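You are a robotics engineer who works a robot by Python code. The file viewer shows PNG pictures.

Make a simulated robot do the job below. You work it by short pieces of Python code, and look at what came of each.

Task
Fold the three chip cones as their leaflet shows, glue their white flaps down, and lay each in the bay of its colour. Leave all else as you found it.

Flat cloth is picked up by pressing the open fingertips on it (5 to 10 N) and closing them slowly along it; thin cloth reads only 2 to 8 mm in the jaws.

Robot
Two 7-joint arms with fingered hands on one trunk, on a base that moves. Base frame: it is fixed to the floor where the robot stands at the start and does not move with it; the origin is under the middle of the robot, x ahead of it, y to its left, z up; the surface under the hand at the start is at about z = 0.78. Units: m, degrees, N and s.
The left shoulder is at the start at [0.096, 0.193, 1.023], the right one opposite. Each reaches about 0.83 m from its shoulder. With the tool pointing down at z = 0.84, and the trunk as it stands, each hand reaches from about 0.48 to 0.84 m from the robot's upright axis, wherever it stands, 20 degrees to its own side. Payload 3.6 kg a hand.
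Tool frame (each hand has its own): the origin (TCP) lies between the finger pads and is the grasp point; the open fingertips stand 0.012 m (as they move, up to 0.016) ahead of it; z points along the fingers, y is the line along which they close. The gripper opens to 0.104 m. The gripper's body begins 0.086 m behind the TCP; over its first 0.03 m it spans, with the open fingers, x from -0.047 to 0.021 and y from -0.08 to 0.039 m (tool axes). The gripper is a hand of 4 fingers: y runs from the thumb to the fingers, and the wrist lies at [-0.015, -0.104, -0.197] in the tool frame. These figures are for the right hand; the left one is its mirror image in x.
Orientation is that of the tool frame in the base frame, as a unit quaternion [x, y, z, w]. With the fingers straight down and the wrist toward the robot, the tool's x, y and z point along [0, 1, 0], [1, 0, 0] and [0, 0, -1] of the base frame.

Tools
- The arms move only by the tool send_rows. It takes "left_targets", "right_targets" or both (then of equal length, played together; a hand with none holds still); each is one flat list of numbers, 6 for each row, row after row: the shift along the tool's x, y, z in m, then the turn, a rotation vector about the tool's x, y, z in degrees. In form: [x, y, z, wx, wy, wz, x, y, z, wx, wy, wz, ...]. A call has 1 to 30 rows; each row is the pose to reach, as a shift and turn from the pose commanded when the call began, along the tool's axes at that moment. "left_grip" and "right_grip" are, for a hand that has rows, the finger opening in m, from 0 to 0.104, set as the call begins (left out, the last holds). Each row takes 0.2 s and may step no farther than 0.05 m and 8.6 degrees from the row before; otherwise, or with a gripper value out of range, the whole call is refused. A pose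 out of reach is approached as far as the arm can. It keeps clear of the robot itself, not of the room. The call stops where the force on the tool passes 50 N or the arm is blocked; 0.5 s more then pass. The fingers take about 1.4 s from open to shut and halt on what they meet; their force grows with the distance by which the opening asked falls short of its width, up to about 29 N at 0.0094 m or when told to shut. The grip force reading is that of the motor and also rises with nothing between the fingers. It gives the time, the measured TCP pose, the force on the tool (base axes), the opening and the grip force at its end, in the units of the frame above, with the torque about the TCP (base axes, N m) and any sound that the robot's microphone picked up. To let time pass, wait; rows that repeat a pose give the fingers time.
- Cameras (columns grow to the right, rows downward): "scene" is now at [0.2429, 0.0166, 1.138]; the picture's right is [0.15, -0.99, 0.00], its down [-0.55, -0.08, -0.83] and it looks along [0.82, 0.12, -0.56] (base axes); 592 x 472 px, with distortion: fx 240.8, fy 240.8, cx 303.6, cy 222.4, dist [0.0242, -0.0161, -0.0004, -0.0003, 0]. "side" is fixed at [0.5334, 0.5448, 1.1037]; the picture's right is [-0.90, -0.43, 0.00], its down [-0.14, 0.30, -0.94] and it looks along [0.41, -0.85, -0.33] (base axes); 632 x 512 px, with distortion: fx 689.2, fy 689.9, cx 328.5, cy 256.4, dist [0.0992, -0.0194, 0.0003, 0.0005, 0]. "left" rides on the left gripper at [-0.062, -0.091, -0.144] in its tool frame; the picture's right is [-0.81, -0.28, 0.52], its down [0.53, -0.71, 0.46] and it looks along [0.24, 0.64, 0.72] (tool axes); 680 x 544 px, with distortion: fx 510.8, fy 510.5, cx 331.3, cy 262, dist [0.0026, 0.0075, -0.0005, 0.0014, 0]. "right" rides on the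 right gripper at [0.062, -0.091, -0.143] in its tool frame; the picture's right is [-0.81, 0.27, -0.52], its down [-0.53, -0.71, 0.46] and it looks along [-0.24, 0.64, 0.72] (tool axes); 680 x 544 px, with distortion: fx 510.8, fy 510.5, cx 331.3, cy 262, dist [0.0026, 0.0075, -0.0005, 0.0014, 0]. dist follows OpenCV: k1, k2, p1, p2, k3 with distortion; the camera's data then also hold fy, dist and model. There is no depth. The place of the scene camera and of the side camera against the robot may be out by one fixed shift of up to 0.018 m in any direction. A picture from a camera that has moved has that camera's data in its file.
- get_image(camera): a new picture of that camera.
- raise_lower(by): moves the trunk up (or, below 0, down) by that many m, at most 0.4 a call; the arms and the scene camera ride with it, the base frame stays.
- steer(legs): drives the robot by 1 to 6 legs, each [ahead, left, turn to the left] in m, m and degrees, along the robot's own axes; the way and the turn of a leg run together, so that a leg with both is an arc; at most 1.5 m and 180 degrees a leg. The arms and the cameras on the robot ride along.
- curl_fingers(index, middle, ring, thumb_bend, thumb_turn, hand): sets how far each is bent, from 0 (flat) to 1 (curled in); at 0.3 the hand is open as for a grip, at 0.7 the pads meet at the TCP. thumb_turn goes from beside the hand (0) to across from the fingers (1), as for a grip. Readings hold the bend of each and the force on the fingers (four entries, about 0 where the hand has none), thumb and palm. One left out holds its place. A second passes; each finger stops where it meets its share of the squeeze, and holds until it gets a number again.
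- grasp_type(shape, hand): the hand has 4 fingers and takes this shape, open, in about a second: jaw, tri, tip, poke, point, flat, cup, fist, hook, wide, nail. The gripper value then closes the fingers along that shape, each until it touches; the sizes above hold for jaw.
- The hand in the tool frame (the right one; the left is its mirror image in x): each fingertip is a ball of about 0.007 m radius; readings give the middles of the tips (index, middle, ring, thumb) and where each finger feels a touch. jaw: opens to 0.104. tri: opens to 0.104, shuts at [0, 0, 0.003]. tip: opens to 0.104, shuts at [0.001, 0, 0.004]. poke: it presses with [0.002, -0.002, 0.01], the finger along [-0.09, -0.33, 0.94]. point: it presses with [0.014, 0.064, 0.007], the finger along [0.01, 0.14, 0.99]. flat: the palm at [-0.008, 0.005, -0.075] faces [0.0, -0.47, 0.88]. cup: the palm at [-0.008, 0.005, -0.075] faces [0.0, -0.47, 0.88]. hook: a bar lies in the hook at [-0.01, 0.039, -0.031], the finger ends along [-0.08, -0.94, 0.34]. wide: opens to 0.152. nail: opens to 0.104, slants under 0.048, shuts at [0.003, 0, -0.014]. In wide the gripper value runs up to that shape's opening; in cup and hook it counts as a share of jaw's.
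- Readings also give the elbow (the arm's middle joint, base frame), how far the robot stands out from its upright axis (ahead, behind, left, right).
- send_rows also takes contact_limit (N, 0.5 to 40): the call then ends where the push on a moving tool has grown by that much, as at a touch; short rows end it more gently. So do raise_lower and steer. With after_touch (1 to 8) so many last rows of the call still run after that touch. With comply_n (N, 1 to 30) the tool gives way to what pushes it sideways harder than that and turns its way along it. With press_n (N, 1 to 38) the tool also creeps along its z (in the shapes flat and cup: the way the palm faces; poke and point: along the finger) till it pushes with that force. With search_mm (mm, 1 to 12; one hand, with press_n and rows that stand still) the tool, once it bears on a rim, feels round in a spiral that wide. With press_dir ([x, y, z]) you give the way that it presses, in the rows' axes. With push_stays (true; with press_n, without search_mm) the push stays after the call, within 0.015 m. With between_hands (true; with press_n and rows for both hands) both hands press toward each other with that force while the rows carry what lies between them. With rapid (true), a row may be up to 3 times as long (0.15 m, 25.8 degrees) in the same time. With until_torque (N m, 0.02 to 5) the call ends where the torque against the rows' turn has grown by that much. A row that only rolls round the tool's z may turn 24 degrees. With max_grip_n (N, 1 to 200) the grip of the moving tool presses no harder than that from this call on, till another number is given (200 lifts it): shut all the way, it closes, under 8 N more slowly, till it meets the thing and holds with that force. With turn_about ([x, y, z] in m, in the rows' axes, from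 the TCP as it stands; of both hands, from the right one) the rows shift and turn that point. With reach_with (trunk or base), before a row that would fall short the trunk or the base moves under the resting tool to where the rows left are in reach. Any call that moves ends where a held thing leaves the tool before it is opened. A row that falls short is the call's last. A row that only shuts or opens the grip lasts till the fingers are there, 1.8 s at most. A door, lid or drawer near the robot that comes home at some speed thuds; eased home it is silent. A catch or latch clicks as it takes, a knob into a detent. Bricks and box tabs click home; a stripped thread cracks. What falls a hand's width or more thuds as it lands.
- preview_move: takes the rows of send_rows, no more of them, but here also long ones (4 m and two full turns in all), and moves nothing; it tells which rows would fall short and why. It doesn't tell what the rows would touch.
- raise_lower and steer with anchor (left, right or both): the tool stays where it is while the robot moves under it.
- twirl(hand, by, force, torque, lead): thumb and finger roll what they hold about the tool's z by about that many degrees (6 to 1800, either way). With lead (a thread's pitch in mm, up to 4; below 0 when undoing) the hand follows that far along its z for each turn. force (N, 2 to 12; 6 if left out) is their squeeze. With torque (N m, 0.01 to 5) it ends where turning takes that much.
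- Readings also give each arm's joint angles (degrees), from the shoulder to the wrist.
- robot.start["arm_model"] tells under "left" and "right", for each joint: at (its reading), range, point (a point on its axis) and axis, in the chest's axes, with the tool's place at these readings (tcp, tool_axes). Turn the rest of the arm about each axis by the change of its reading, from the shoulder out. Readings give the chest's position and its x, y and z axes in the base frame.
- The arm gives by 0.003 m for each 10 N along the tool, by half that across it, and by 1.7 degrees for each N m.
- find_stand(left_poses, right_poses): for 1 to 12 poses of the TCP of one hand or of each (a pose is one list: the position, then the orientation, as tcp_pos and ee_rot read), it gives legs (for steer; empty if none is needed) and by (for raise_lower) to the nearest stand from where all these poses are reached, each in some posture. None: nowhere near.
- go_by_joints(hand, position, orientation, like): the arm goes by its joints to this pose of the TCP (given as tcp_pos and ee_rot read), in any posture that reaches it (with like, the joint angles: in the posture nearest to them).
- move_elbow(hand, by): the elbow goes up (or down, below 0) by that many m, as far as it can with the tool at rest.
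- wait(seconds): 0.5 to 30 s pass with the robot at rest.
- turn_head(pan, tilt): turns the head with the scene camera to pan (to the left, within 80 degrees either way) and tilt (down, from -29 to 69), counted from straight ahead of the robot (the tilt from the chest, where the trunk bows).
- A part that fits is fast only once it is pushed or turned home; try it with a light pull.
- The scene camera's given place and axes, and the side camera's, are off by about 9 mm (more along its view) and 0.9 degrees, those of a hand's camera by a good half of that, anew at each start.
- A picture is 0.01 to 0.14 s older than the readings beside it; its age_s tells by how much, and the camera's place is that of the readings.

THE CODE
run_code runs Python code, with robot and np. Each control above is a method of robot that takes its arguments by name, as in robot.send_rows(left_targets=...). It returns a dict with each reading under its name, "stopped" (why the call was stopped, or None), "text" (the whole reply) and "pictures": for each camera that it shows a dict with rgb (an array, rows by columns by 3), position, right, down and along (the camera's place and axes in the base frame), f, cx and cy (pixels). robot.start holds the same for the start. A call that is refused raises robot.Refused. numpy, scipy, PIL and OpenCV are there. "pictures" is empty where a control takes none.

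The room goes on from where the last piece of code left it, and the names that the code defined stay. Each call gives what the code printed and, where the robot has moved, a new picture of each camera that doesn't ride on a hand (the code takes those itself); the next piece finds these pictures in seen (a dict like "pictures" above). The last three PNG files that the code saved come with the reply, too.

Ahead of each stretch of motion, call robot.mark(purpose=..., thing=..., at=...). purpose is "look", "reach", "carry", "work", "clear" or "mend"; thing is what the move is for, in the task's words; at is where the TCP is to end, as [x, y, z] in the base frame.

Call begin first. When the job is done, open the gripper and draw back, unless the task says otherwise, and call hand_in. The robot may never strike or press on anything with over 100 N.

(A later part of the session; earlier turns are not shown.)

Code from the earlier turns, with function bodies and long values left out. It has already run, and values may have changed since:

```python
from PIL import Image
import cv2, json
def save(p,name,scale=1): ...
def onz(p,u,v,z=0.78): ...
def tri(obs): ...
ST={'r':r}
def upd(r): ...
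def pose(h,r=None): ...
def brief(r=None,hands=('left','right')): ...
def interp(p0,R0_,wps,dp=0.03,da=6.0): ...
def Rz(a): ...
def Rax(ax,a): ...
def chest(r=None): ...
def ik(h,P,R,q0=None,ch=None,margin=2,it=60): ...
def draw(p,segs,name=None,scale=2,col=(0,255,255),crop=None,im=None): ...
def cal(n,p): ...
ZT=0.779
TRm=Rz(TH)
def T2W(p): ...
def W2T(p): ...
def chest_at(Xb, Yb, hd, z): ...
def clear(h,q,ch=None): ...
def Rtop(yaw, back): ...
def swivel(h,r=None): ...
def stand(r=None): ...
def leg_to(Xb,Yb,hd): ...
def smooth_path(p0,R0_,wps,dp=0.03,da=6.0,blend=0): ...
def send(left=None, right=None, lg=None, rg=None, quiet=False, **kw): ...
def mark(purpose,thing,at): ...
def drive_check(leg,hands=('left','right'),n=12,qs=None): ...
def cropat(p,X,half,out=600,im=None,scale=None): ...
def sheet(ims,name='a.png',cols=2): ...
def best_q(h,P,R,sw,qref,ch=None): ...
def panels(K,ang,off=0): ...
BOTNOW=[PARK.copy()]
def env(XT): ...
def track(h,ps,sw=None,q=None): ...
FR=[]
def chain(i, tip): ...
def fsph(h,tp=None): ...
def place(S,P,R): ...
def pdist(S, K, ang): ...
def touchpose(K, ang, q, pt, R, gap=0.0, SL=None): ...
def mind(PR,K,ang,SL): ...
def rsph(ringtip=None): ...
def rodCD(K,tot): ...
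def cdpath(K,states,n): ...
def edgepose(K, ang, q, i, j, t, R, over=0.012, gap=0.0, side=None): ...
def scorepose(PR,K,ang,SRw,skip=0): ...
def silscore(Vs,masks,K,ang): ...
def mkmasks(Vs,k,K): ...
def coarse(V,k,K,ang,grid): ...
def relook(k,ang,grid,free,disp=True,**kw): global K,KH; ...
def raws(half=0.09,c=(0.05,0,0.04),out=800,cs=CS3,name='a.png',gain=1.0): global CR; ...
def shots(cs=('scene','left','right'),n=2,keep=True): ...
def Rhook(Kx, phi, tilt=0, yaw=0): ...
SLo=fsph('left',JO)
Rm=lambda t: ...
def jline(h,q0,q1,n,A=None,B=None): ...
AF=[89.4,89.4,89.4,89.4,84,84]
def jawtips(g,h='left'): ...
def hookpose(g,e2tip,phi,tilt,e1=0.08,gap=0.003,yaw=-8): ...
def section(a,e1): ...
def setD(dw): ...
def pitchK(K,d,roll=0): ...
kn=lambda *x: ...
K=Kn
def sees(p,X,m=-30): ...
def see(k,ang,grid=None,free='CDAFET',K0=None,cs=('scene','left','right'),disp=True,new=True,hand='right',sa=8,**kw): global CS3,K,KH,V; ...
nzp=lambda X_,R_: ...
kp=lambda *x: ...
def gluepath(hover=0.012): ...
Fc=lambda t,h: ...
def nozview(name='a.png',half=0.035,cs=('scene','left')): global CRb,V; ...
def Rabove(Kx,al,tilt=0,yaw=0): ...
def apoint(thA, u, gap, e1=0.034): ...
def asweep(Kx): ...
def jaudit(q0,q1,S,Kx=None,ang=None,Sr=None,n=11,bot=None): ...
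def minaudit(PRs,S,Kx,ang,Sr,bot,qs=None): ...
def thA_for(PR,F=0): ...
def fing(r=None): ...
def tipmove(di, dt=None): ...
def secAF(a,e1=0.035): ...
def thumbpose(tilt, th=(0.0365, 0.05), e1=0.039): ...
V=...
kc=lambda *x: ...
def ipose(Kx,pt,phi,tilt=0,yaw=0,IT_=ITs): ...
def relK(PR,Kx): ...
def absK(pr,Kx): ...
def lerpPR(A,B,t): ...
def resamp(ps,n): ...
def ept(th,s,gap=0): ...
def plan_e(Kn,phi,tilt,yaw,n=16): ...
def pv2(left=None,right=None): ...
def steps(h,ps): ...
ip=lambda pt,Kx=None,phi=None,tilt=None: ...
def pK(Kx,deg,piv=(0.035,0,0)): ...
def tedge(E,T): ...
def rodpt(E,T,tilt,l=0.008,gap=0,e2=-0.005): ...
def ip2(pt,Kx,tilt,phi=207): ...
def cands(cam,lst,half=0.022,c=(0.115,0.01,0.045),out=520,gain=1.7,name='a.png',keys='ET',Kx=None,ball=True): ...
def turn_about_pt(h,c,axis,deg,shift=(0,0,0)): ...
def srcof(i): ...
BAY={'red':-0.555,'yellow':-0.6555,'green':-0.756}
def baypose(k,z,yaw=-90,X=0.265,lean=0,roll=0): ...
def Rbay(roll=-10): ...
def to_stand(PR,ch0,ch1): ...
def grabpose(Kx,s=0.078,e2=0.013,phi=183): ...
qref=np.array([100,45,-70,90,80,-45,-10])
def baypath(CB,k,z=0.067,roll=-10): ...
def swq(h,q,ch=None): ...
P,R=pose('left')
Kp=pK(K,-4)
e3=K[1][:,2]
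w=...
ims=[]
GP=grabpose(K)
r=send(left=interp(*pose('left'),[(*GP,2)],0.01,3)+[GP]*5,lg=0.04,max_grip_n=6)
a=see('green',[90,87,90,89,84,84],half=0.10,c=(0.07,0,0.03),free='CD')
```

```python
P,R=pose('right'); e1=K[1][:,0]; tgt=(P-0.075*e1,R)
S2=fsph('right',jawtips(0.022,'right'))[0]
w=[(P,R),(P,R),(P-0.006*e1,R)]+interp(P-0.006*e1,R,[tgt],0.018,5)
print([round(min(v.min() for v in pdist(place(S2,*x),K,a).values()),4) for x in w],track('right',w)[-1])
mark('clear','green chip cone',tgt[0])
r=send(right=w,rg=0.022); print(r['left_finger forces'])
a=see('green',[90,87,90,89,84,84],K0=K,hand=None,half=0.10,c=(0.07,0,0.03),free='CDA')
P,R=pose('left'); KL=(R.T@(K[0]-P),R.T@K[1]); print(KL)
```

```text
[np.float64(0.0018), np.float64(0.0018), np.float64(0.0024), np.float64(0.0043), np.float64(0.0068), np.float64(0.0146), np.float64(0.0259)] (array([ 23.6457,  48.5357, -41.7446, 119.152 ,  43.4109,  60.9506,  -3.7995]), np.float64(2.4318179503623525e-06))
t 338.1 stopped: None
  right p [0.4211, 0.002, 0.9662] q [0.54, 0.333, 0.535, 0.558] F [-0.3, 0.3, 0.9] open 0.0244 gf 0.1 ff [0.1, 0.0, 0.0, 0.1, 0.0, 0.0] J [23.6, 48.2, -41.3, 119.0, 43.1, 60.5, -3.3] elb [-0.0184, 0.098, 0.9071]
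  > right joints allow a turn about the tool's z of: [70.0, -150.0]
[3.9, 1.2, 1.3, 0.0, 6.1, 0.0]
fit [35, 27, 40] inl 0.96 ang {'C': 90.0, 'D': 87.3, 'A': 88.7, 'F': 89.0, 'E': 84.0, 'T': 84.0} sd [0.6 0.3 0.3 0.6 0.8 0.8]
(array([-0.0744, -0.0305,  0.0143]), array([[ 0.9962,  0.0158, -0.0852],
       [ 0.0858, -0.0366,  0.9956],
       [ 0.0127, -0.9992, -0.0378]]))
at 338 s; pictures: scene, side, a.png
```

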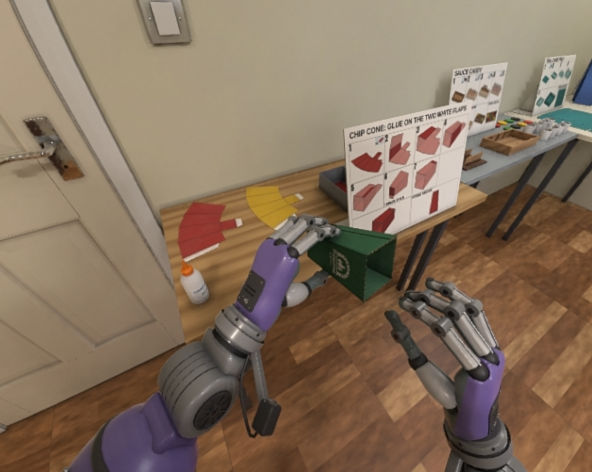

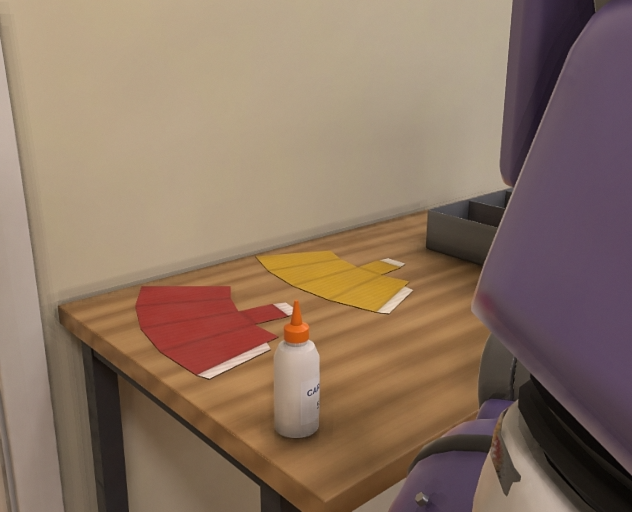

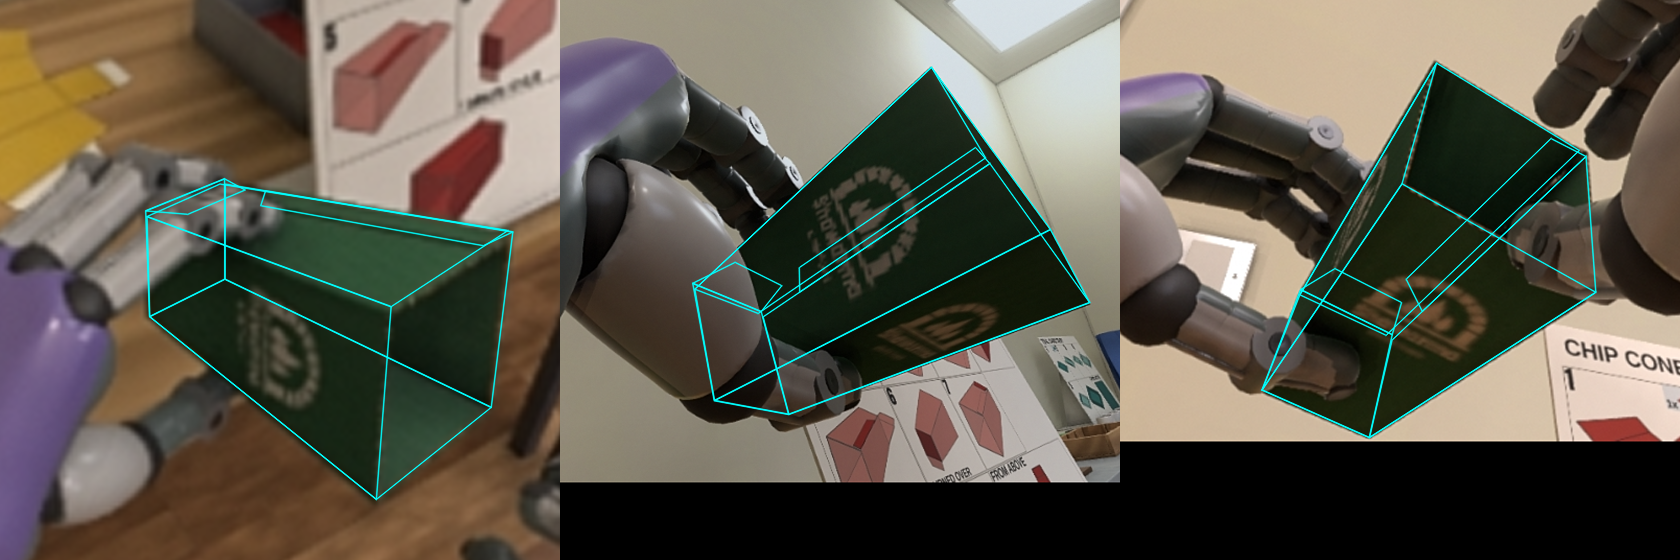

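```python
BST=(-0.27,-0.25,-59); chB=chest_at(*BST,chest()[0][2]); chW=chest()
def conepts(PR,KL_=None):
    Kx=absK(KL_ or KL,PR); return np.vstack(list(panels(Kx,AF).values()))
def coneclear(ps):
    o={}
    for PR in ps:
        for k,v in env(W2T(conepts(PR))).items(): o[k]=round(min(o.get(k,9),float(v.min())),3)
    return o
CB=(T2W([0.27,-0.48,0.19]),Rbay(-10)); CW=to_stand(CB,chB,chW); G0=pose('left')
M=(T2W([0.04,-0.19,0.21]),lerpPR(G0,CW,0.68)[1]); psS=smooth_path(*G0,[M,CW],0.035,7.5,2); tl=track('left',psS); qc=tl[-1][0]
print(len(psS),qc.round(),swq('left',qc),np.max([q_ for q_,e in tl],0).round(),minaudit(psS,SLo[0],None,None,place(fsph('right')[0],*pose('right')),BOTNOW[0],[q for q,e in tl]),coneclear(psS))
print(drive_check(leg_to(*BST),qs={'left':qc}),leg_to(*BST))
q=qc.copy(); o=[]
for P_,R_ in baypath(CB,'green'):
    q,e,a_=ik('left',P_,R_,q,chB); o.append(clear('left',q,chB)['leaf'])
print(q.round(),swq('left',q,chB),o)
Sr=place(fsph('right')[0],*to_stand(pose('right'),chW,chB)); print({k:round(float((v-Sr[:,3]).min()),3) for k,v in env(W2T(Sr[:,:3])).items()})
pv2(psS)
```

```text
15 [ 36.  66.  15. 114.  84. -73. -12.] 60 [ 59.  66.  15. 134.  84. -13.  15.] {'table': 0.155, 'wall': 0.311, 'leaf': 0.158, 'tray': 0.33, 'bottle': 0.055, 'right': 0.105} {'table': 0.129, 'wall': 0.322, 'leaf': 0.158, 'tray': 0.32, 'leg': 0.164, 'bottle': 0.032}
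{'left': {'table': 0.173, 'wall': 0.14, 'leaf': 0.097, 'tray': 0.188, 'leg': 0.216, 'bottle': 0.078}, 'right': {'table': 0.229, 'wall': 0.667, 'leaf': 0.217, 'tray': 0.352, 'leg': 0.373, 'bottle': 0.385}} [0.35209866165756, -0.04654069643859444, -24.000000000000004]
[ 83.  27. -32.  60.  59. -58. -23.] 42 [0.086, 0.082, 0.081, 0.08, 0.079, 0.078, 0.078, 0.061, 0.041, 0.026, 0.021, 0.022, 0.022]
{'table': 0.221, 'wall': 0.618, 'leaf': 0.171, 'tray': 0.319, 'leg': 0.51, 'bottle': 0.541}
every row is in reach
left fingertips at the last pose, as now bent (base frame): [[0.832, 0.151, 0.954], [0.849, 0.153, 0.954], [0.866, 0.155, 0.956], [0.835, 0.214, 0.946]]
at 338 s; pictures: scene, side
```

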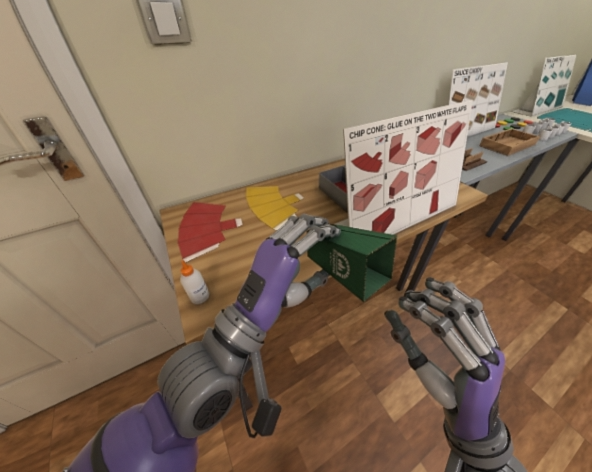

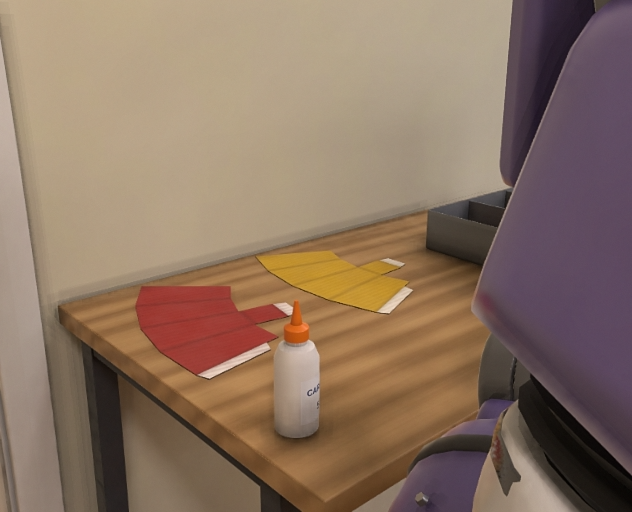

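```python
print(robot.start['stands out'])
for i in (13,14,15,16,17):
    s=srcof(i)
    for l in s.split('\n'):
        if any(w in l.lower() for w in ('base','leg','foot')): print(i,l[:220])
def legtrace(leg,s=None,n=9):
    s=stand() if s is None else s; th=np.radians(leg[2]); out=[]
    for t in np.linspace(0,1,n):
        a=th*t; V_=np.array([[np.sin(a),-(1-np.cos(a))],[1-np.cos(a),np.sin(a)]])/th if abs(th)>1e-4 else np.eye(2)*t
        d=Rz(s[2])[:2,:2]@V_@np.array(leg[:2]); c=s[:2]+d; out.append((Rz(-(s[2]+np.degrees(a)))[:2,:2]@(np.array([0.035,-0.085])-c)).round(3).tolist())
    return out
print(legtrace(leg_to(*BST))); print(legtrace(leg_to(-0.273,-0.307,-50)))
```

```text
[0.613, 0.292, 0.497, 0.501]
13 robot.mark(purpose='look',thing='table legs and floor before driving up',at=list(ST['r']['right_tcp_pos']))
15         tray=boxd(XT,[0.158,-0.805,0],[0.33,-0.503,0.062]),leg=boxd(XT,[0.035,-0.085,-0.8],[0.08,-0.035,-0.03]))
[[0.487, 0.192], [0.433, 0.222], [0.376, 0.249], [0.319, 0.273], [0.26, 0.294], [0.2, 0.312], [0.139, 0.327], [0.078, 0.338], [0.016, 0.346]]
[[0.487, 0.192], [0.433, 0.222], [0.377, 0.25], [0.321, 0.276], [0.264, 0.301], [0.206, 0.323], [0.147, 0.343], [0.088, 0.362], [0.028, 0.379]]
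at 338 s; pictures: none, as the robot has not moved
```

```python
BST=(-0.273,-0.30,-57); chB=chest_at(*BST,chest()[0][2]); print(legtrace(leg_to(*BST)))
CB=(T2W([0.27,-0.52,0.195]),Rbay(-12)); CW=to_stand(CB,chB,chW)
M=(T2W([0.04,-0.19,0.215]),lerpPR(G0,CW,0.66)[1]); psS=smooth_path(*G0,[M,CW],0.035,7.5,2); tl=track('left',psS); qc=tl[-1][0]
ma=minaudit(psS,SLo[0],None,None,place(fsph('right')[0],*pose('right')),BOTNOW[0],[q for q,e in tl]); cc=coneclear(psS); dc=drive_check(leg_to(*BST),qs={'left':qc})
print(qc.round(),swq('left',qc),ma,cc,dc,steps('left',psS))
assert min(ma.values())>0.04 and min(cc.values())>0.025 and min(dc['left'].values())>0.05
mark('carry','green chip cone',T2W([0.268,BAY['green'],0.068]))
r=send(left=psS); dc=drive_check(leg_to(*BST)); print(dc,swivel('left'))
if not r['stopped'] and min(dc['left'].values())>0.045:
    r=upd(robot.steer(legs=[leg_to(*BST)])); brief(); print(stand(),W2T(pose('left')[0]))
V=shots(('scene','left')); save(V['left'],'left.png')
```

```text
[[0.487, 0.192], [0.429, 0.225], [0.37, 0.256], [0.309, 0.283], [0.246, 0.308], [0.183, 0.329], [0.118, 0.348], [0.053, 0.363], [-0.013, 0.375]]
[ 36.  69.  12. 113.  88. -68. -13.] 63 {'table': 0.154, 'wall': 0.313, 'leaf': 0.16, 'tray': 0.335, 'bottle': 0.056, 'right': 0.109} {'table': 0.132, 'wall': 0.323, 'leaf': 0.162, 'tray': 0.321, 'leg': 0.167, 'bottle': 0.034} {'left': {'table': 0.187, 'wall': 0.14, 'leaf': 0.086, 'tray': 0.179, 'leg': 0.227, 'bottle': 0.084}, 'right': {'table': 0.221, 'wall': 0.657, 'leaf': 0.207, 'tray': 0.343, 'leg': 0.373, 'bottle': 0.385}} (np.float64(0.034), np.float64(7.4))
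t 341.2 stopped: None
  left p [0.8324, 0.1731, 0.9592] q [0.996, 0.008, -0.012, 0.093] F [0.1, -0.1, 0.8] open 0.0462 gf 6.2 ff [3.7, 1.1, 1.5, 0.1, 6.2, 0.0] J [36.1, 69.2, 11.7, 112.5, 88.9, -67.1, -14.0] elb [0.7519, 0.5605, 1.0283]
  > left joints allow a turn about the tool's z of: [170.0, -160.0]
{'left': {'table': 0.189, 'wall': 0.137, 'leaf': 0.089, 'tray': 0.177, 'leg': 0.229, 'bottle': 0.086}, 'right': {'table': 0.221, 'wall': 0.657, 'leaf': 0.207, 'tray': 0.343, 'leg': 0.373, 'bottle': 0.384}} 63
t 344.0 stopped: None
  left p [0.78, -0.4026, 0.9562] q [0.979, -0.183, -0.028, 0.087] F [0.4, -0.5, -0.2] open 0.0462 gf 6.2 ff [3.4, 1.0, 1.4, 0.0, 5.9, 0.0] J [36.5, 69.4, 11.3, 112.5, 88.7, -67.1, -13.8] elb [0.8503, -0.0075, 1.0278]
  right p [0.3344, -0.4048, 0.9677] q [0.593, 0.223, 0.42, 0.65] F [0.6, 0.0, -0.1] open 0.0234 gf 0.0 ff [0.0, 0.1, 0.0, 0.1, 0.0, 0.0] J [23.6, 48.1, -41.3, 119.2, 43.0, 60.4, -3.5] elb [-0.0386, -0.1512, 0.9052]
[ -0.2813  -0.2949 -57.    ] [ 0.2686 -0.5204  0.1772]
at 344 s; pictures: scene, side, left.png
```

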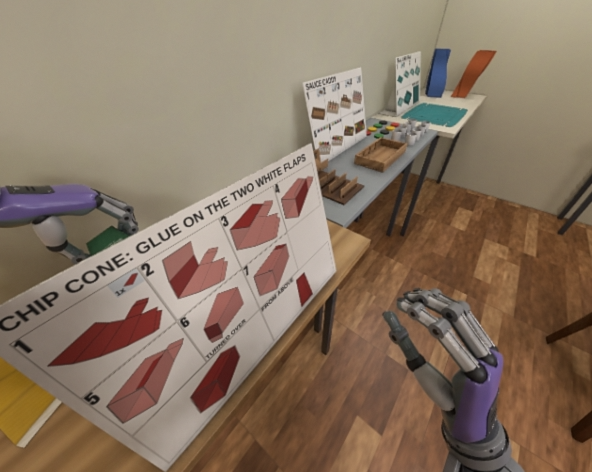

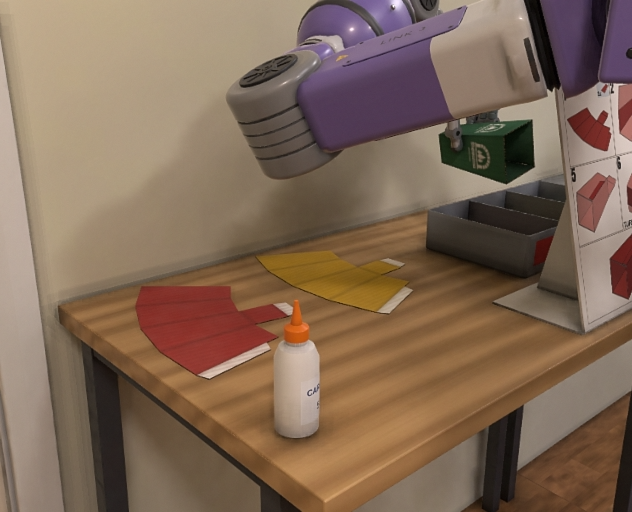

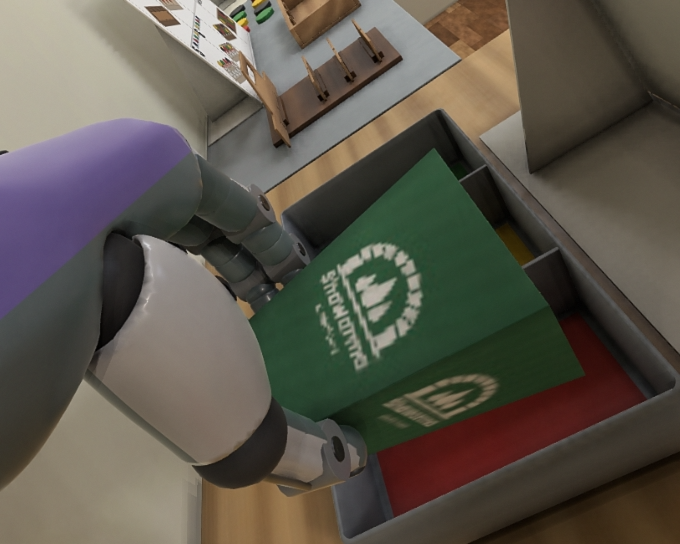

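```python
def traylines(z=0.061):
    L=[]
    for y in (-0.505,-0.605,-0.706,-0.808): L.append((T2W([0.16,y,z]),T2W([0.329,y,z])))
    for x in (0.16,0.329): L.append((T2W([x,-0.505,z]),T2W([x,-0.808,z])))
    return L
draw(V['left'],traylines(),'a.png',scale=1.5)
G0=pose('left')
def baypath(CB,k,z=0.068,roll=-12,X=0.262):
    return smooth_path(*CB,[(T2W([X,BAY[k]+0.04,0.145]),Rbay(roll)),(T2W([X,BAY[k],0.125]),Rbay(roll)),(T2W([X,BAY[k],z]),Rbay(roll))],0.03,6,1)
ps=baypath(G0,'green'); tl=track('left',ps)
for PR,(q,e) in zip(ps,tl): print(W2T(PR[0]).round(3),q.round(),swq('left',q),clear('left',q)['leaf'],round(e,4))
for sw in (50,65,80): print(sw,clear('left',best_q('left',*ps[-1],sw,qref))['leaf'])
cp=W2T(conepts(ps[-1])); print(cp.min(0),cp.max(0))
for g in (0.046,0.054):
    S=place(fsph('left',jawtips(g))[0],*ps[-1]); S[:,:3]=W2T(S[:,:3])
    print(g,[round(float((np.hypot(S[:,1]-y,np.maximum(S[:,2]-0.061,0))-S[:,3]-0.0015).min()),4) for y in (-0.706,-0.806)])
```

```text
[ 0.268 -0.548  0.173] [ 48.  70.  -2. 110.  87. -64. -12.] 66 0.081 0.0001
[ 0.267 -0.576  0.168] [ 58.  65. -11. 108.  82. -65. -11.] 63 0.079 0.0001
[ 0.266 -0.604  0.163] [ 64.  60. -16. 105.  78. -67. -10.] 60 0.077 0.0001
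[ 0.265 -0.632  0.159] [ 69.  56. -20. 101.  74. -68. -10.] 57 0.076 0.0
[ 0.264 -0.66   0.154] [ 73.  51. -24.  97.  71. -68. -10.] 54 0.074 0.0
[ 0.263 -0.688  0.15 ] [ 76.  46. -26.  93.  68. -68. -10.] 51 0.065 0.0
[ 0.262 -0.714  0.144] [ 79.  42. -29.  88.  66. -67. -12.] 48 0.051 0.0
[ 0.262 -0.736  0.135] [ 81.  39. -30.  83.  64. -66. -13.] 48 0.039 0.0
[ 0.262 -0.751  0.12 ] [ 82.  36. -31.  79.  63. -64. -15.] 48 0.028 0.0
[ 0.262 -0.756  0.096] [ 80.  35. -32.  77.  62. -61. -17.] 48 0.025 0.0
[ 0.262 -0.756  0.068] [ 78.  34. -32.  75.  62. -58. -19.] 48 0.025 0.0
50 0.029
65 0.039
80 0.041
[ 0.1871 -0.8016  0.0155] [ 0.3026 -0.7211  0.096 ]
0.046 [0.0031, 0.0113]
0.054 [-0.0007, 0.0078]
at 344 s; pictures: a.png
```

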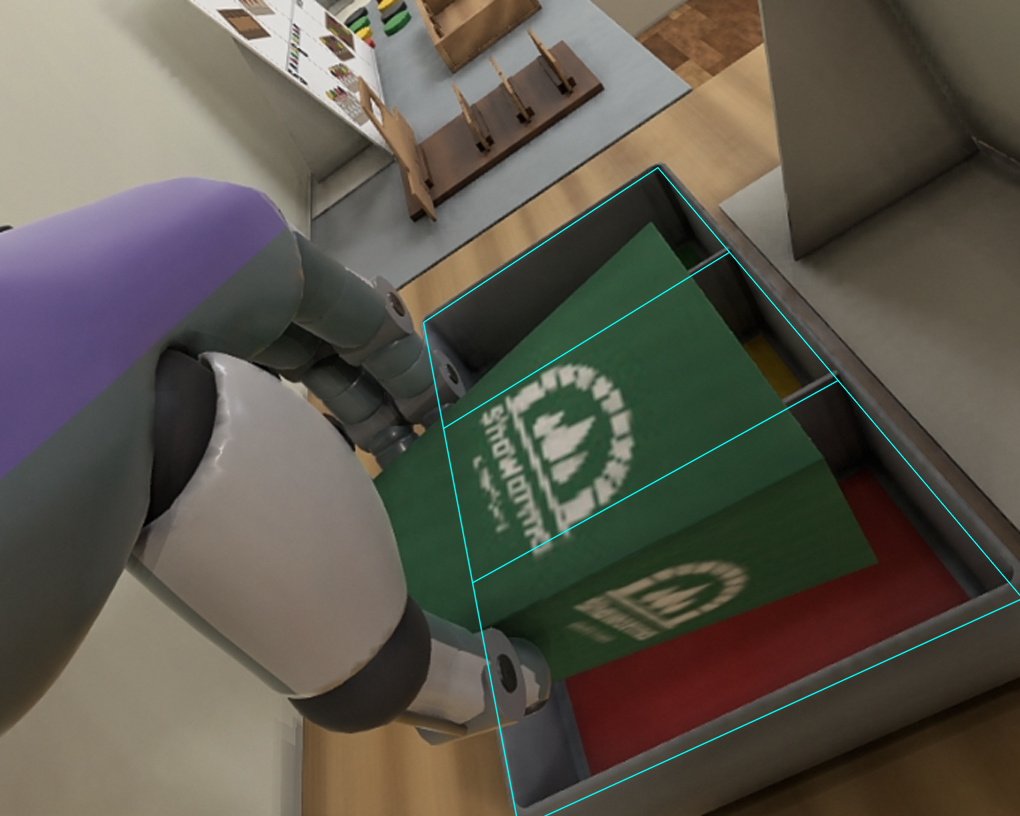

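```python
def bestbay(k,tp,sw=48,lmin=0.02,rolls=(-12,-9,-6,-3,0),leans=(0,-4,-8),X=0.262,show_=6):
    So=fsph('left',tp)[0]; y0={'red':(-0.508,-0.605),'yellow':(-0.605,-0.706),'green':(-0.706,-0.805)}[k]; out=[]
    for roll in rolls:
        for lean in leans:
            R=TRm@Rax([1,0,0],roll)@TRm.T@Rtop(-90,-lean); q=best_q('left',T2W([X,BAY[k],0.065]),R,sw,qref); lc=clear('left',q)['leaf'] if q is not None else -1
            if lc<lmin: continue
            for dy in np.arange(-0.008,0.0081,0.002):
                for z in np.arange(0.05,0.075,0.002):
                    PR=(T2W([X,BAY[k]+dy,z]),R); S=place(So,*PR); S[:,:3]=W2T(S[:,:3]); cp=W2T(conepts(PR))
                    fc=min(float((np.hypot(S[:,1]-y,np.maximum(S[:,2]-0.061,0))-S[:,3]-0.0015).min()) for y in y0)
                    cc=min(y0[0]-0.0015-cp[:,1].max(),cp[:,1].min()-y0[1]-0.0015)
                    if fc>0.0005 and cc>0.005 and cp[:,2].min()>0.0045: out.append((round(z,3),roll,lean,round(dy,3),round(fc,4),round(cc,4),cp[:,2].min().round(4),lc,PR)); break
    out.sort(key=lambda x:(x[0],-min(x[4]*2,x[5])))
    for o in out[:show_]: print(o[:-1])
    return out
tp=np.array(ST['r']['left_fingertips']); tp[:3,1]+=0.004; tp[3,1]-=0.004
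ob=bestbay('green',tp,show_=10)
```

```text
(np.float64(0.072), -9, 0, np.float64(0.002), 0.0014, np.float64(0.0059), np.float64(0.0205), 0.02)
(np.float64(0.072), -9, -4, np.float64(0.002), 0.0014, np.float64(0.0051), np.float64(0.0155), 0.022)
at 344 s; pictures: none, as the robot has not moved
```

```python
tp=np.array(ST['r']['left_fingertips']); tp[:3,1]+=0.003; tp[3,1]-=0.003
for sw in (65,80): print(sw); ob=bestbay('green',tp,sw=sw,lmin=0.017,leans=(0,-4,-8,-12),show_=8)
S=fsph('left',tp); print(np.c_[S[0],S[1]][(S[0][:,2]>-0.045)].round(4))
```

```text
65
(np.float64(0.064), -3, 0, np.float64(-0.002), 0.0014, np.float64(0.0061), np.float64(0.0151), 0.018)
(np.float64(0.064), -3, -4, np.float64(-0.002), 0.0014, np.float64(0.0059), np.float64(0.01), 0.021)
(np.float64(0.064), -3, -8, np.float64(-0.002), 0.0014, np.float64(0.0056), np.float64(0.0051), 0.022)
(np.float64(0.066), -3, 0, np.float64(0.0), 0.0021, np.float64(0.0081), np.float64(0.0171), 0.018)
(np.float64(0.066), -3, -4, np.float64(0.0), 0.0021, np.float64(0.0079), np.float64(0.012), 0.021)
(np.float64(0.066), -3, -8, np.float64(0.0), 0.0021, np.float64(0.0076), np.float64(0.0071), 0.022)
(np.float64(0.066), -3, 0, np.float64(0.002), 0.0014, np.float64(0.0101), np.float64(0.0171), 0.018)
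(np.float64(0.066), -3, -4, np.float64(0.002), 0.0014, np.float64(0.0099), np.float64(0.012), 0.021)
80
(np.float64(0.062), 0, -8, np.float64(-0.002), 0.0013, np.float64(0.0084), np.float64(0.0046), 0.018)
(np.float64(0.062), 0, -4, np.float64(0.0), 0.0008, np.float64(0.0104), np.float64(0.0094), 0.017)
(np.float64(0.062), 0, -8, np.float64(0.0), 0.0008, np.float64(0.0104), np.float64(0.0046), 0.018)
(np.float64(0.062), 0, -4, np.float64(-0.002), 0.0006, np.float64(0.0084), np.float64(0.0094), 0.017)
(np.float64(0.064), -3, 0, np.float64(-0.002), 0.0014, np.float64(0.0061), np.float64(0.0151), 0.022)
(np.float64(0.064), -3, -4, np.float64(-0.002), 0.0014, np.float64(0.0059), np.float64(0.01), 0.025)
(np.float64(0.064), -3, -8, np.float64(-0.002), 0.0014, np.float64(0.0056), np.float64(0.0051), 0.026)
(np.float64(0.064), 0, -4, np.float64(0.002), 0.0013, np.float64(0.0124), np.float64(0.0114), 0.017)
[[-0.0093  0.0467 -0.036   0.0088  0.    ]
 [-0.0087  0.0451 -0.0275  0.0085  0.    ]
 [-0.008   0.0434 -0.0191  0.0083  0.    ]
 [-0.0074  0.0418 -0.0106  0.008   0.    ]
 [-0.0068  0.037  -0.0035  0.0075  0.    ]
 [-0.0063  0.0323  0.0035  0.007   0.    ]
 [ 0.0107  0.0543 -0.0349  0.0088  1.    ]
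 [ 0.0107  0.0508 -0.0259  0.0085  1.    ]
 [ 0.0106  0.0473 -0.0169  0.0083  1.    ]
 [ 0.0106  0.0437 -0.0079  0.008   1.    ]
 [ 0.0105  0.037  -0.0019  0.0075  1.    ]
 [ 0.0105  0.0302  0.004   0.007   1.    ]
 [ 0.0306  0.0476 -0.0362  0.0088  2.    ]
 [ 0.0298  0.0453 -0.0279  0.0085  2.    ]
 [ 0.029   0.043  -0.0196  0.0083  2.    ]
 [ 0.0282  0.0407 -0.0113  0.008   2.    ]
 [ 0.0276  0.0351 -0.0056  0.0075  2.    ]
 [ 0.0271  0.0295  0.0001  0.007   2.    ]
 [-0.0006 -0.0572 -0.0414  0.011   3.    ]
 [-0.0003 -0.0544 -0.0305  0.009   3.    ]
 [-0.     -0.0501 -0.0197  0.0095  3.    ]
 [ 0.0002 -0.0444 -0.0088  0.009   3.    ]
 [ 0.0005 -0.0373  0.002   0.008   3.    ]]
at 344 s; pictures: none, as the robot has not moved
```

```python
def Rb2(roll,lean): return TRm@Rax([1,0,0],roll)@TRm.T@Rtop(-90,-lean)
H1=(T2W([0.262,-0.745,0.135]),Rb2(-9,-8))
ps=smooth_path(*pose('left'),[(T2W([0.264,-0.68,0.155]),Rb2(-11,-5)),H1],0.035,6,1); tl=track('left',ps); print([clear('left',q)['leaf'] for q,e in tl],coneclear(ps))
mark('carry','green chip cone',T2W([0.262,BAY['green'],0.065]))
r=send(left=ps); print(swivel('left'),clear('left',r['left_joint angles']))
r=upd(robot.move_elbow(hand='left',by=0.035)); brief(r,('left',)); print(swivel('left'),clear('left',r['left_joint angles']))
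V=shots(('side','left')); a=see('green',AF,K0=absK(KL,pose('left')),cs=('left',),hand=None,free='',disp=False,new=False)
draw(V['left'],traylines(),'a.png',scale=1.5,im=None)
print(W2T(K[0]),W2T(absK(KL,pose('left'))[0]))
```

```text
[0.078, 0.073, 0.068, 0.064, 0.06, 0.051, 0.029] {'table': 0.074, 'wall': 0.172, 'leaf': 0.061, 'tray': 0.012, 'leg': 0.485, 'bottle': 0.479}
t 345.8 stopped: None
  left p [0.6906, -0.609, 0.9173] q [0.979, -0.178, 0.053, 0.088] F [-0.2, 0.3, -0.2] open 0.0456 gf 6.3 ff [3.3, 1.2, 1.4, 0.0, 5.8, 0.0] J [83.6, 36.4, -33.2, 85.4, 53.5, -68.9, -9.5] elb [0.7687, -0.2136, 0.9894]
  > left joints allow a turn about the tool's z of: [70.0, -150.0]
48 {'table': 0.15, 'wall': 0.177, 'leaf': 0.026, 'tray': 0.119, 'leg': 0.308, 'bottle': 0.24}
t 346.8 stopped: None
  left p [0.6914, -0.6107, 0.9179] q [0.979, -0.177, 0.054, 0.09] F [0.6, -0.3, 0.5] open 0.0456 gf 5.8 ff [3.3, 1.2, 1.4, 0.1, 5.9, 0.0] J [90.4, 42.6, -47.0, 85.6, 60.0, -61.4, -4.1] elb [0.7917, -0.2067, 1.0188]
60 {'table': 0.179, 'wall': 0.177, 'leaf': 0.038, 'tray': 0.117, 'leg': 0.321, 'bottle': 0.241}
fit [14] inl 1.0 ang {'C': 89.4, 'D': 89.4, 'A': 89.4, 'F': 89.4, 'E': 84.0, 'T': 84.0} sd [4.4 2.1 1.1]
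[ 0.1864 -0.7177  0.107 ] [ 0.1891 -0.7202  0.1099]
at 347 s; pictures: scene, side, a.png
```

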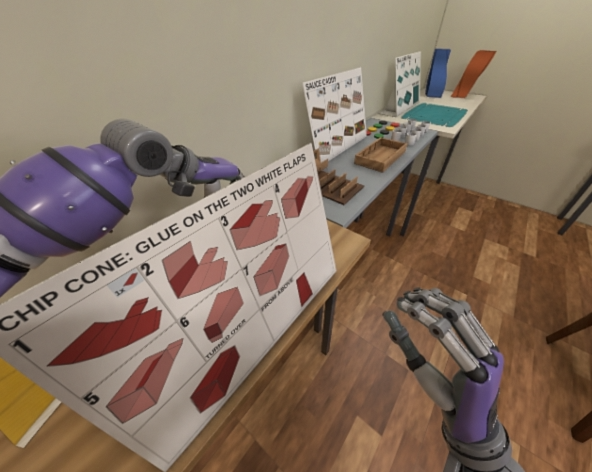

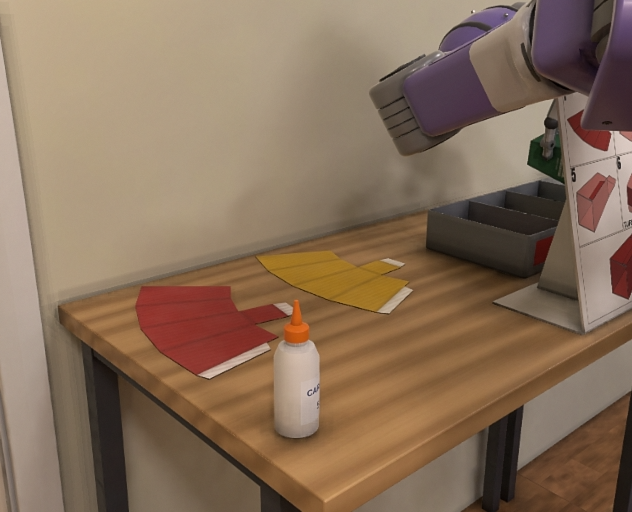

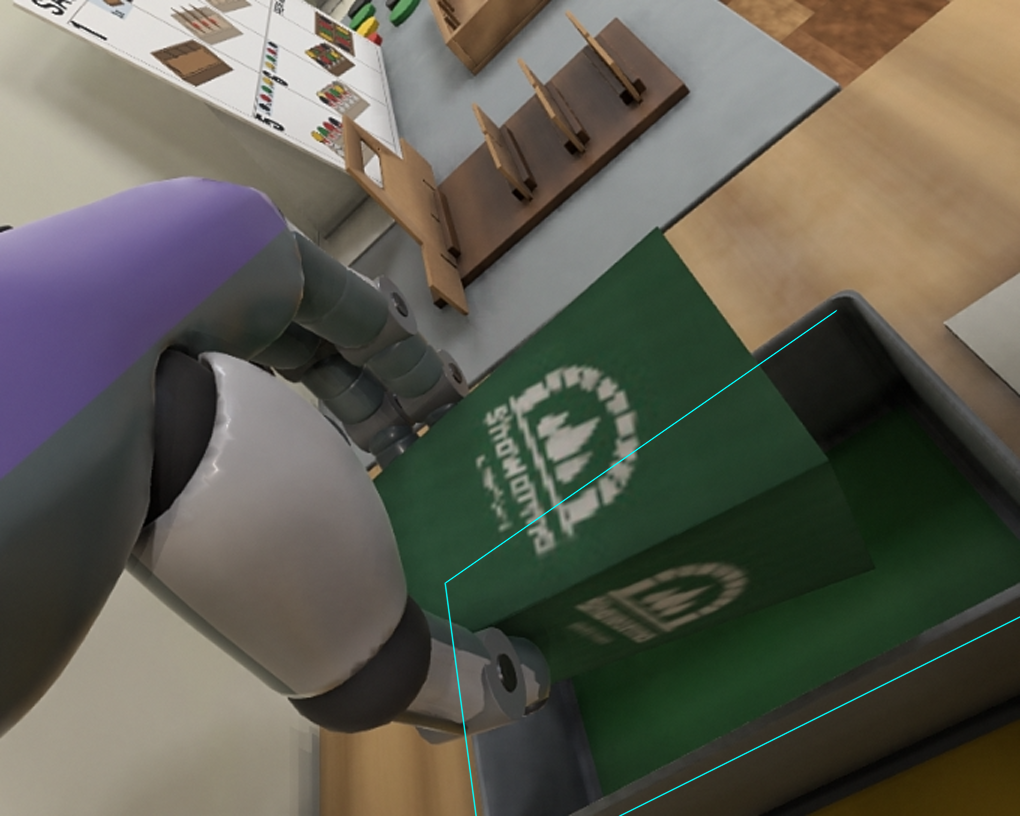

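```python
Va=cal('left',FR[-2][0]['left']); Vb=V['left']
Image.fromarray(np.hstack([cv2.resize(np.clip(255*(x['rgb']/255.)**(1/1.5),0,255).astype(np.uint8)[y0:y0+340,390:680],None,fx=3,fy=3,interpolation=cv2.INTER_CUBIC) for x,y0 in ((Va,90),(Vb,170))])).save('a.png')
print(Va['position'],Vb['position'])
```

```text
[ 0.7617 -0.2694  1.0831] [ 0.6495 -0.4737  1.0336]
at 347 s; pictures: a.png
```

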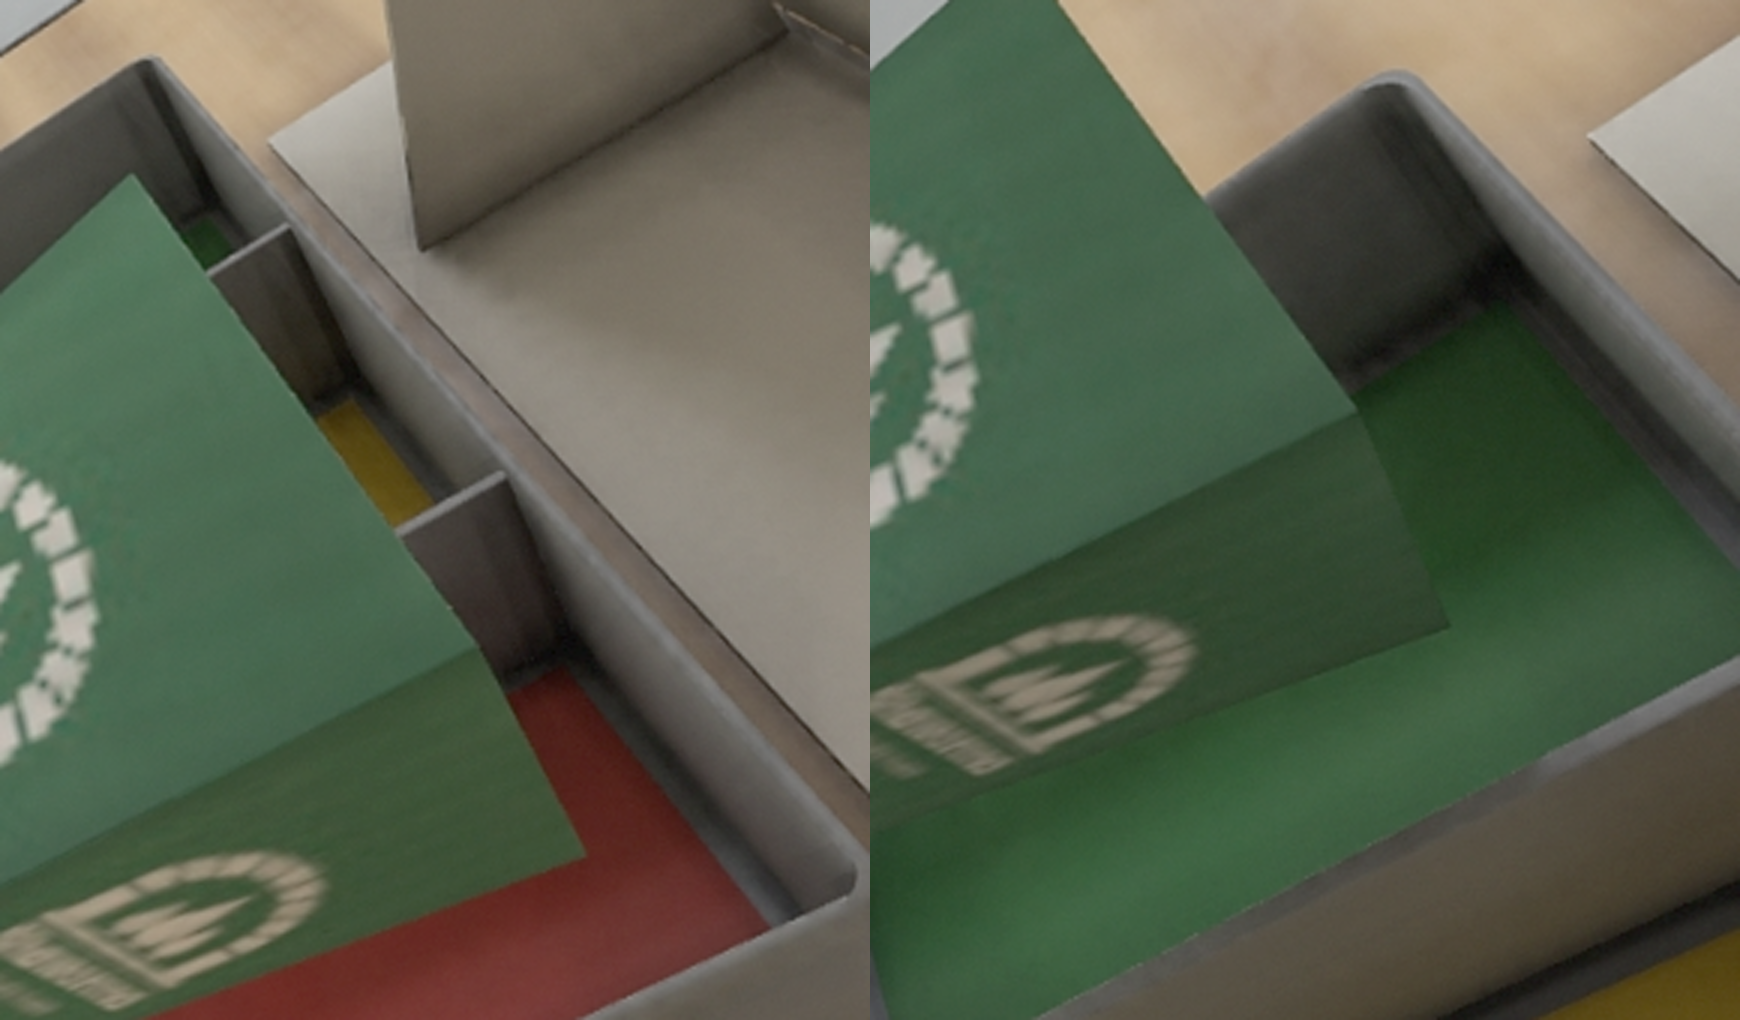

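```python
fa=lambda u,v:(390+(u+.5)/3-.5,90+(v+.5)/3-.5); fb=lambda u,v:(390+(u-870+.5)/3-.5,170+(v+.5)/3-.5)
for nm,A_,B_ in (('rim corner',(150,58),(1396,72)),('floor corner',(212,212),(1500,300)),('foot corner',(270,142),(1590,137))):
    X,e=tri([(Va,*fa(*A_)),(Vb,*fb(*B_))]); print(nm,W2T(X).round(4),e)
for z in (0.061,0.065,0.069):
    print(z,'div2 a',[W2T(onz(Va,*fa(*uv),ZT+z))[:2].round(4).tolist() for uv in ((212,272),(288,227))],'b',[W2T(onz(Vb,*fb(*uv),ZT+z))[:2].round(4).tolist() for uv in ((1100,995),(1735,672))],
      'div1',W2T(onz(Va,*fa(450,503),ZT+z))[:2].round(4),'far',W2T(onz(Va,*fa(50,118),ZT+z))[:2].round(4),W2T(onz(Vb,*fb(1280,148),ZT+z))[:2].round(4),'near',W2T(onz(Va,*fa(700,968),ZT+z))[:2].round(4))
```

```text
rim corner [ 0.1553 -0.8152  0.0576] [np.float64(0.0019), np.float64(0.0019)]
floor corner [ 0.1621 -0.8062  0.0043] [np.float64(0.0009), np.float64(0.0009)]
foot corner [ 0.1332 -0.8288 -0.001 ] [np.float64(0.0016), np.float64(0.0016)]
0.061 div2 a [[0.1793, -0.7091], [0.1589, -0.7084]] b [[0.2543, -0.7108], [0.1704, -0.7108]] div1 [ 0.1692 -0.6089] far [ 0.1906 -0.8127] [ 0.1739 -0.8127] near [ 0.1823 -0.5098]
0.065 div2 a [[0.1797, -0.704], [0.1597, -0.7034]] b [[0.2526, -0.7092], [0.1704, -0.7092]] div1 [ 0.1698 -0.6056] far [ 0.1908 -0.806 ] [ 0.1739 -0.809 ] near [ 0.1827 -0.508 ]
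0.069 div2 a [[0.1801, -0.699], [0.1604, -0.6984]] b [[0.2509, -0.7076], [0.1704, -0.7076]] div1 [ 0.1703 -0.6022] far [ 0.191  -0.7992] [ 0.1739 -0.8054] near [ 0.183  -0.5062]
at 347 s; pictures: none, as the robot has not moved
```

```python
BAY={'red':-0.560,'yellow':-0.6605,'green':-0.762}
PL=(T2W([0.260,BAY['green'],0.064]),Rb2(-4.5,-8))
ps=smooth_path(*pose('left'),[(T2W([0.260,BAY['green']+0.001,0.118]),Rb2(-6,-8)),(T2W([0.260,BAY['green'],0.075]),Rb2(-4.5,-8)),(*PL,2)],0.015,3,0); tl=track('left',ps)
print([clear('left',q)['leaf'] for q,e in tl]); cp=W2T(conepts(PL)); print(cp.min(0),cp.max(0))
assert min(clear('left',q)['leaf'] for q,e in tl)>0.014
mark('carry','green chip cone',PL[0])
r=send(left=ps); print(W2T(pose('left')[0]))
V=shots(('side','left')); save(V['left'],'left.png',1.3)
```

```text
[0.031, 0.023, 0.023, 0.022, 0.02, 0.02, 0.02]
[ 0.1842 -0.8032  0.0044] [ 0.3044 -0.7298  0.0784]
t 348.7 stopped: None
  left p [0.6866, -0.625, 0.8405] q [0.98, -0.181, 0.061, 0.053] F [0.0, 0.4, 0.8] open 0.046 gf 5.6 ff [4.0, 1.0, 0.7, 0.0, 5.6, 0.0] J [87.3, 36.8, -49.9, 75.5, 57.0, -57.0, -8.2] elb [0.7644, -0.2246, 0.9974]
  > left joints allow a turn about the tool's z of: [50.0, -130.0]
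[ 0.2615 -0.7615  0.0615]
at 349 s; pictures: scene, side, left.png
```

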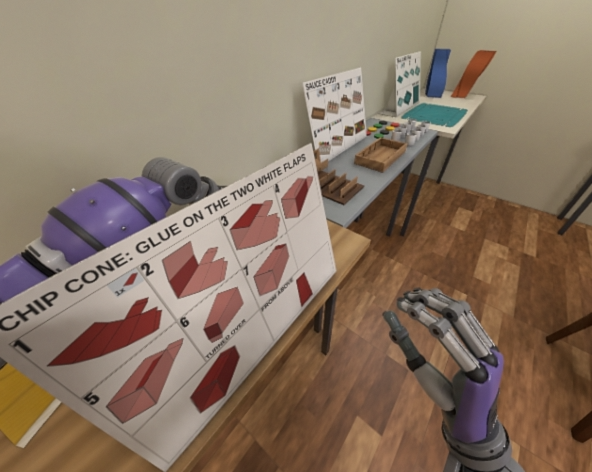

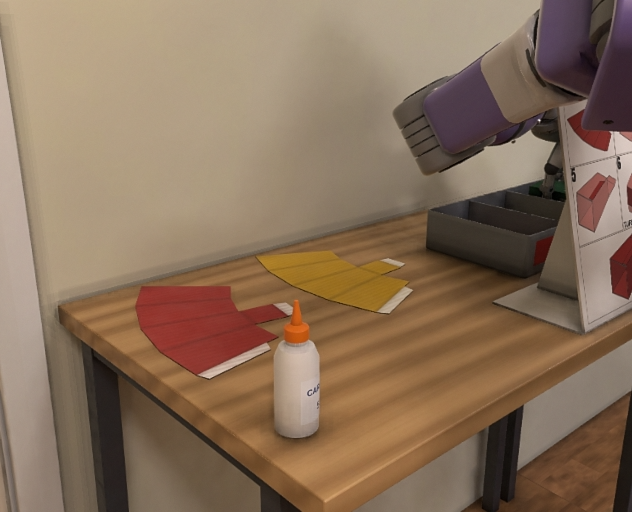

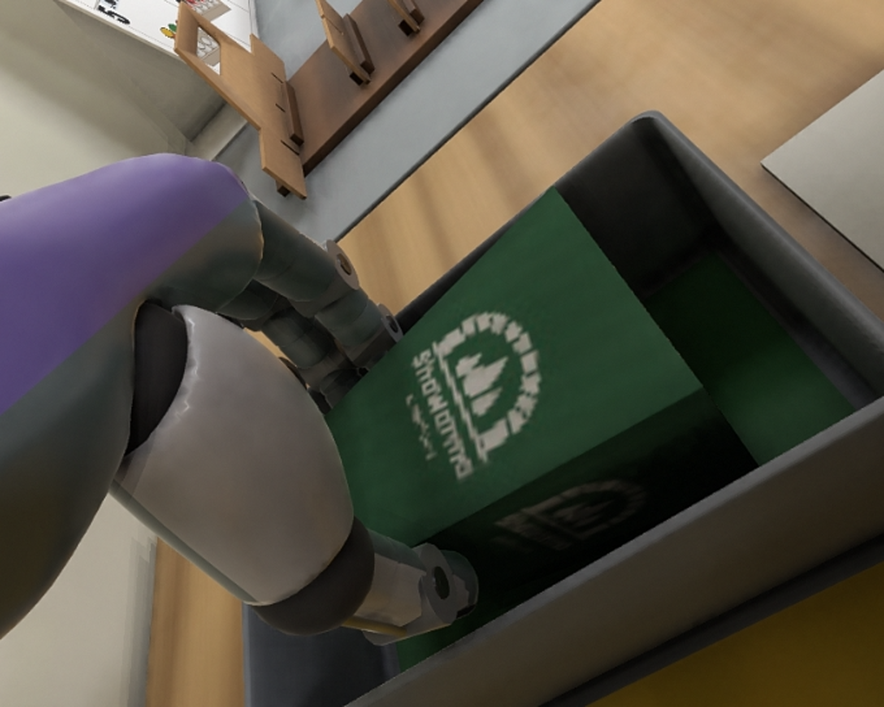

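```python
P,R=pose('left'); U=(T2W([0.268,-0.72,0.13]),Rb2(-9,-5))
w=[(P,R),(P,R),(P+[0,0,0.004],R)]+smooth_path(P+[0,0,0.004],R,[(P+[0,0,0.03],R),U],0.02,4,1); tl=track('left',w); print([clear('left',q)['leaf'] for q,e in tl])
mark('clear','green chip cone',U[0])
r=send(left=w,lg=0.054); print(r['text'][-300:])
V=shots(('side','left')); save(V['left'],'left.png',1.5)
```

```text
[0.02, 0.02, 0.021, 0.021, 0.024, 0.033, 0.043, 0.053]
t 351.4 stopped: None
  left p [0.7059, -0.5883, 0.9089] q [0.98, -0.177, 0.029, 0.083] F [-0.2, 0.1, 0.7] open 0.0538 gf 0.1 ff [0.1, 0.0, 0.0, 0.1, 0.1, 0.0] J [87.5, 47.0, -45.4, 87.9, 64.9, -60.4, -5.4] elb [0.8066, -0.1847, 1.0189]
  > left joints allow a turn about the tool's z of: [70.0, -160.0]
-160.0]
trunk travel left (down, up): [-0.361, 0.175]
robot x, y, heading: [0.3483, 0.0053, -78.1]
stands out: [0.715, 0.271, 0.484, 0.489]
chest position: [0.3633, -0.0561, 1.1359]
chest axes: [[0.1761, -0.8386, -0.5155], [0.9787, 0.2055, 0.0], [0.1059, -0.5045, 0.8569]]
head pan, tilt: [4.9, 39.9]
at 351 s; pictures: scene, side, left.png
```

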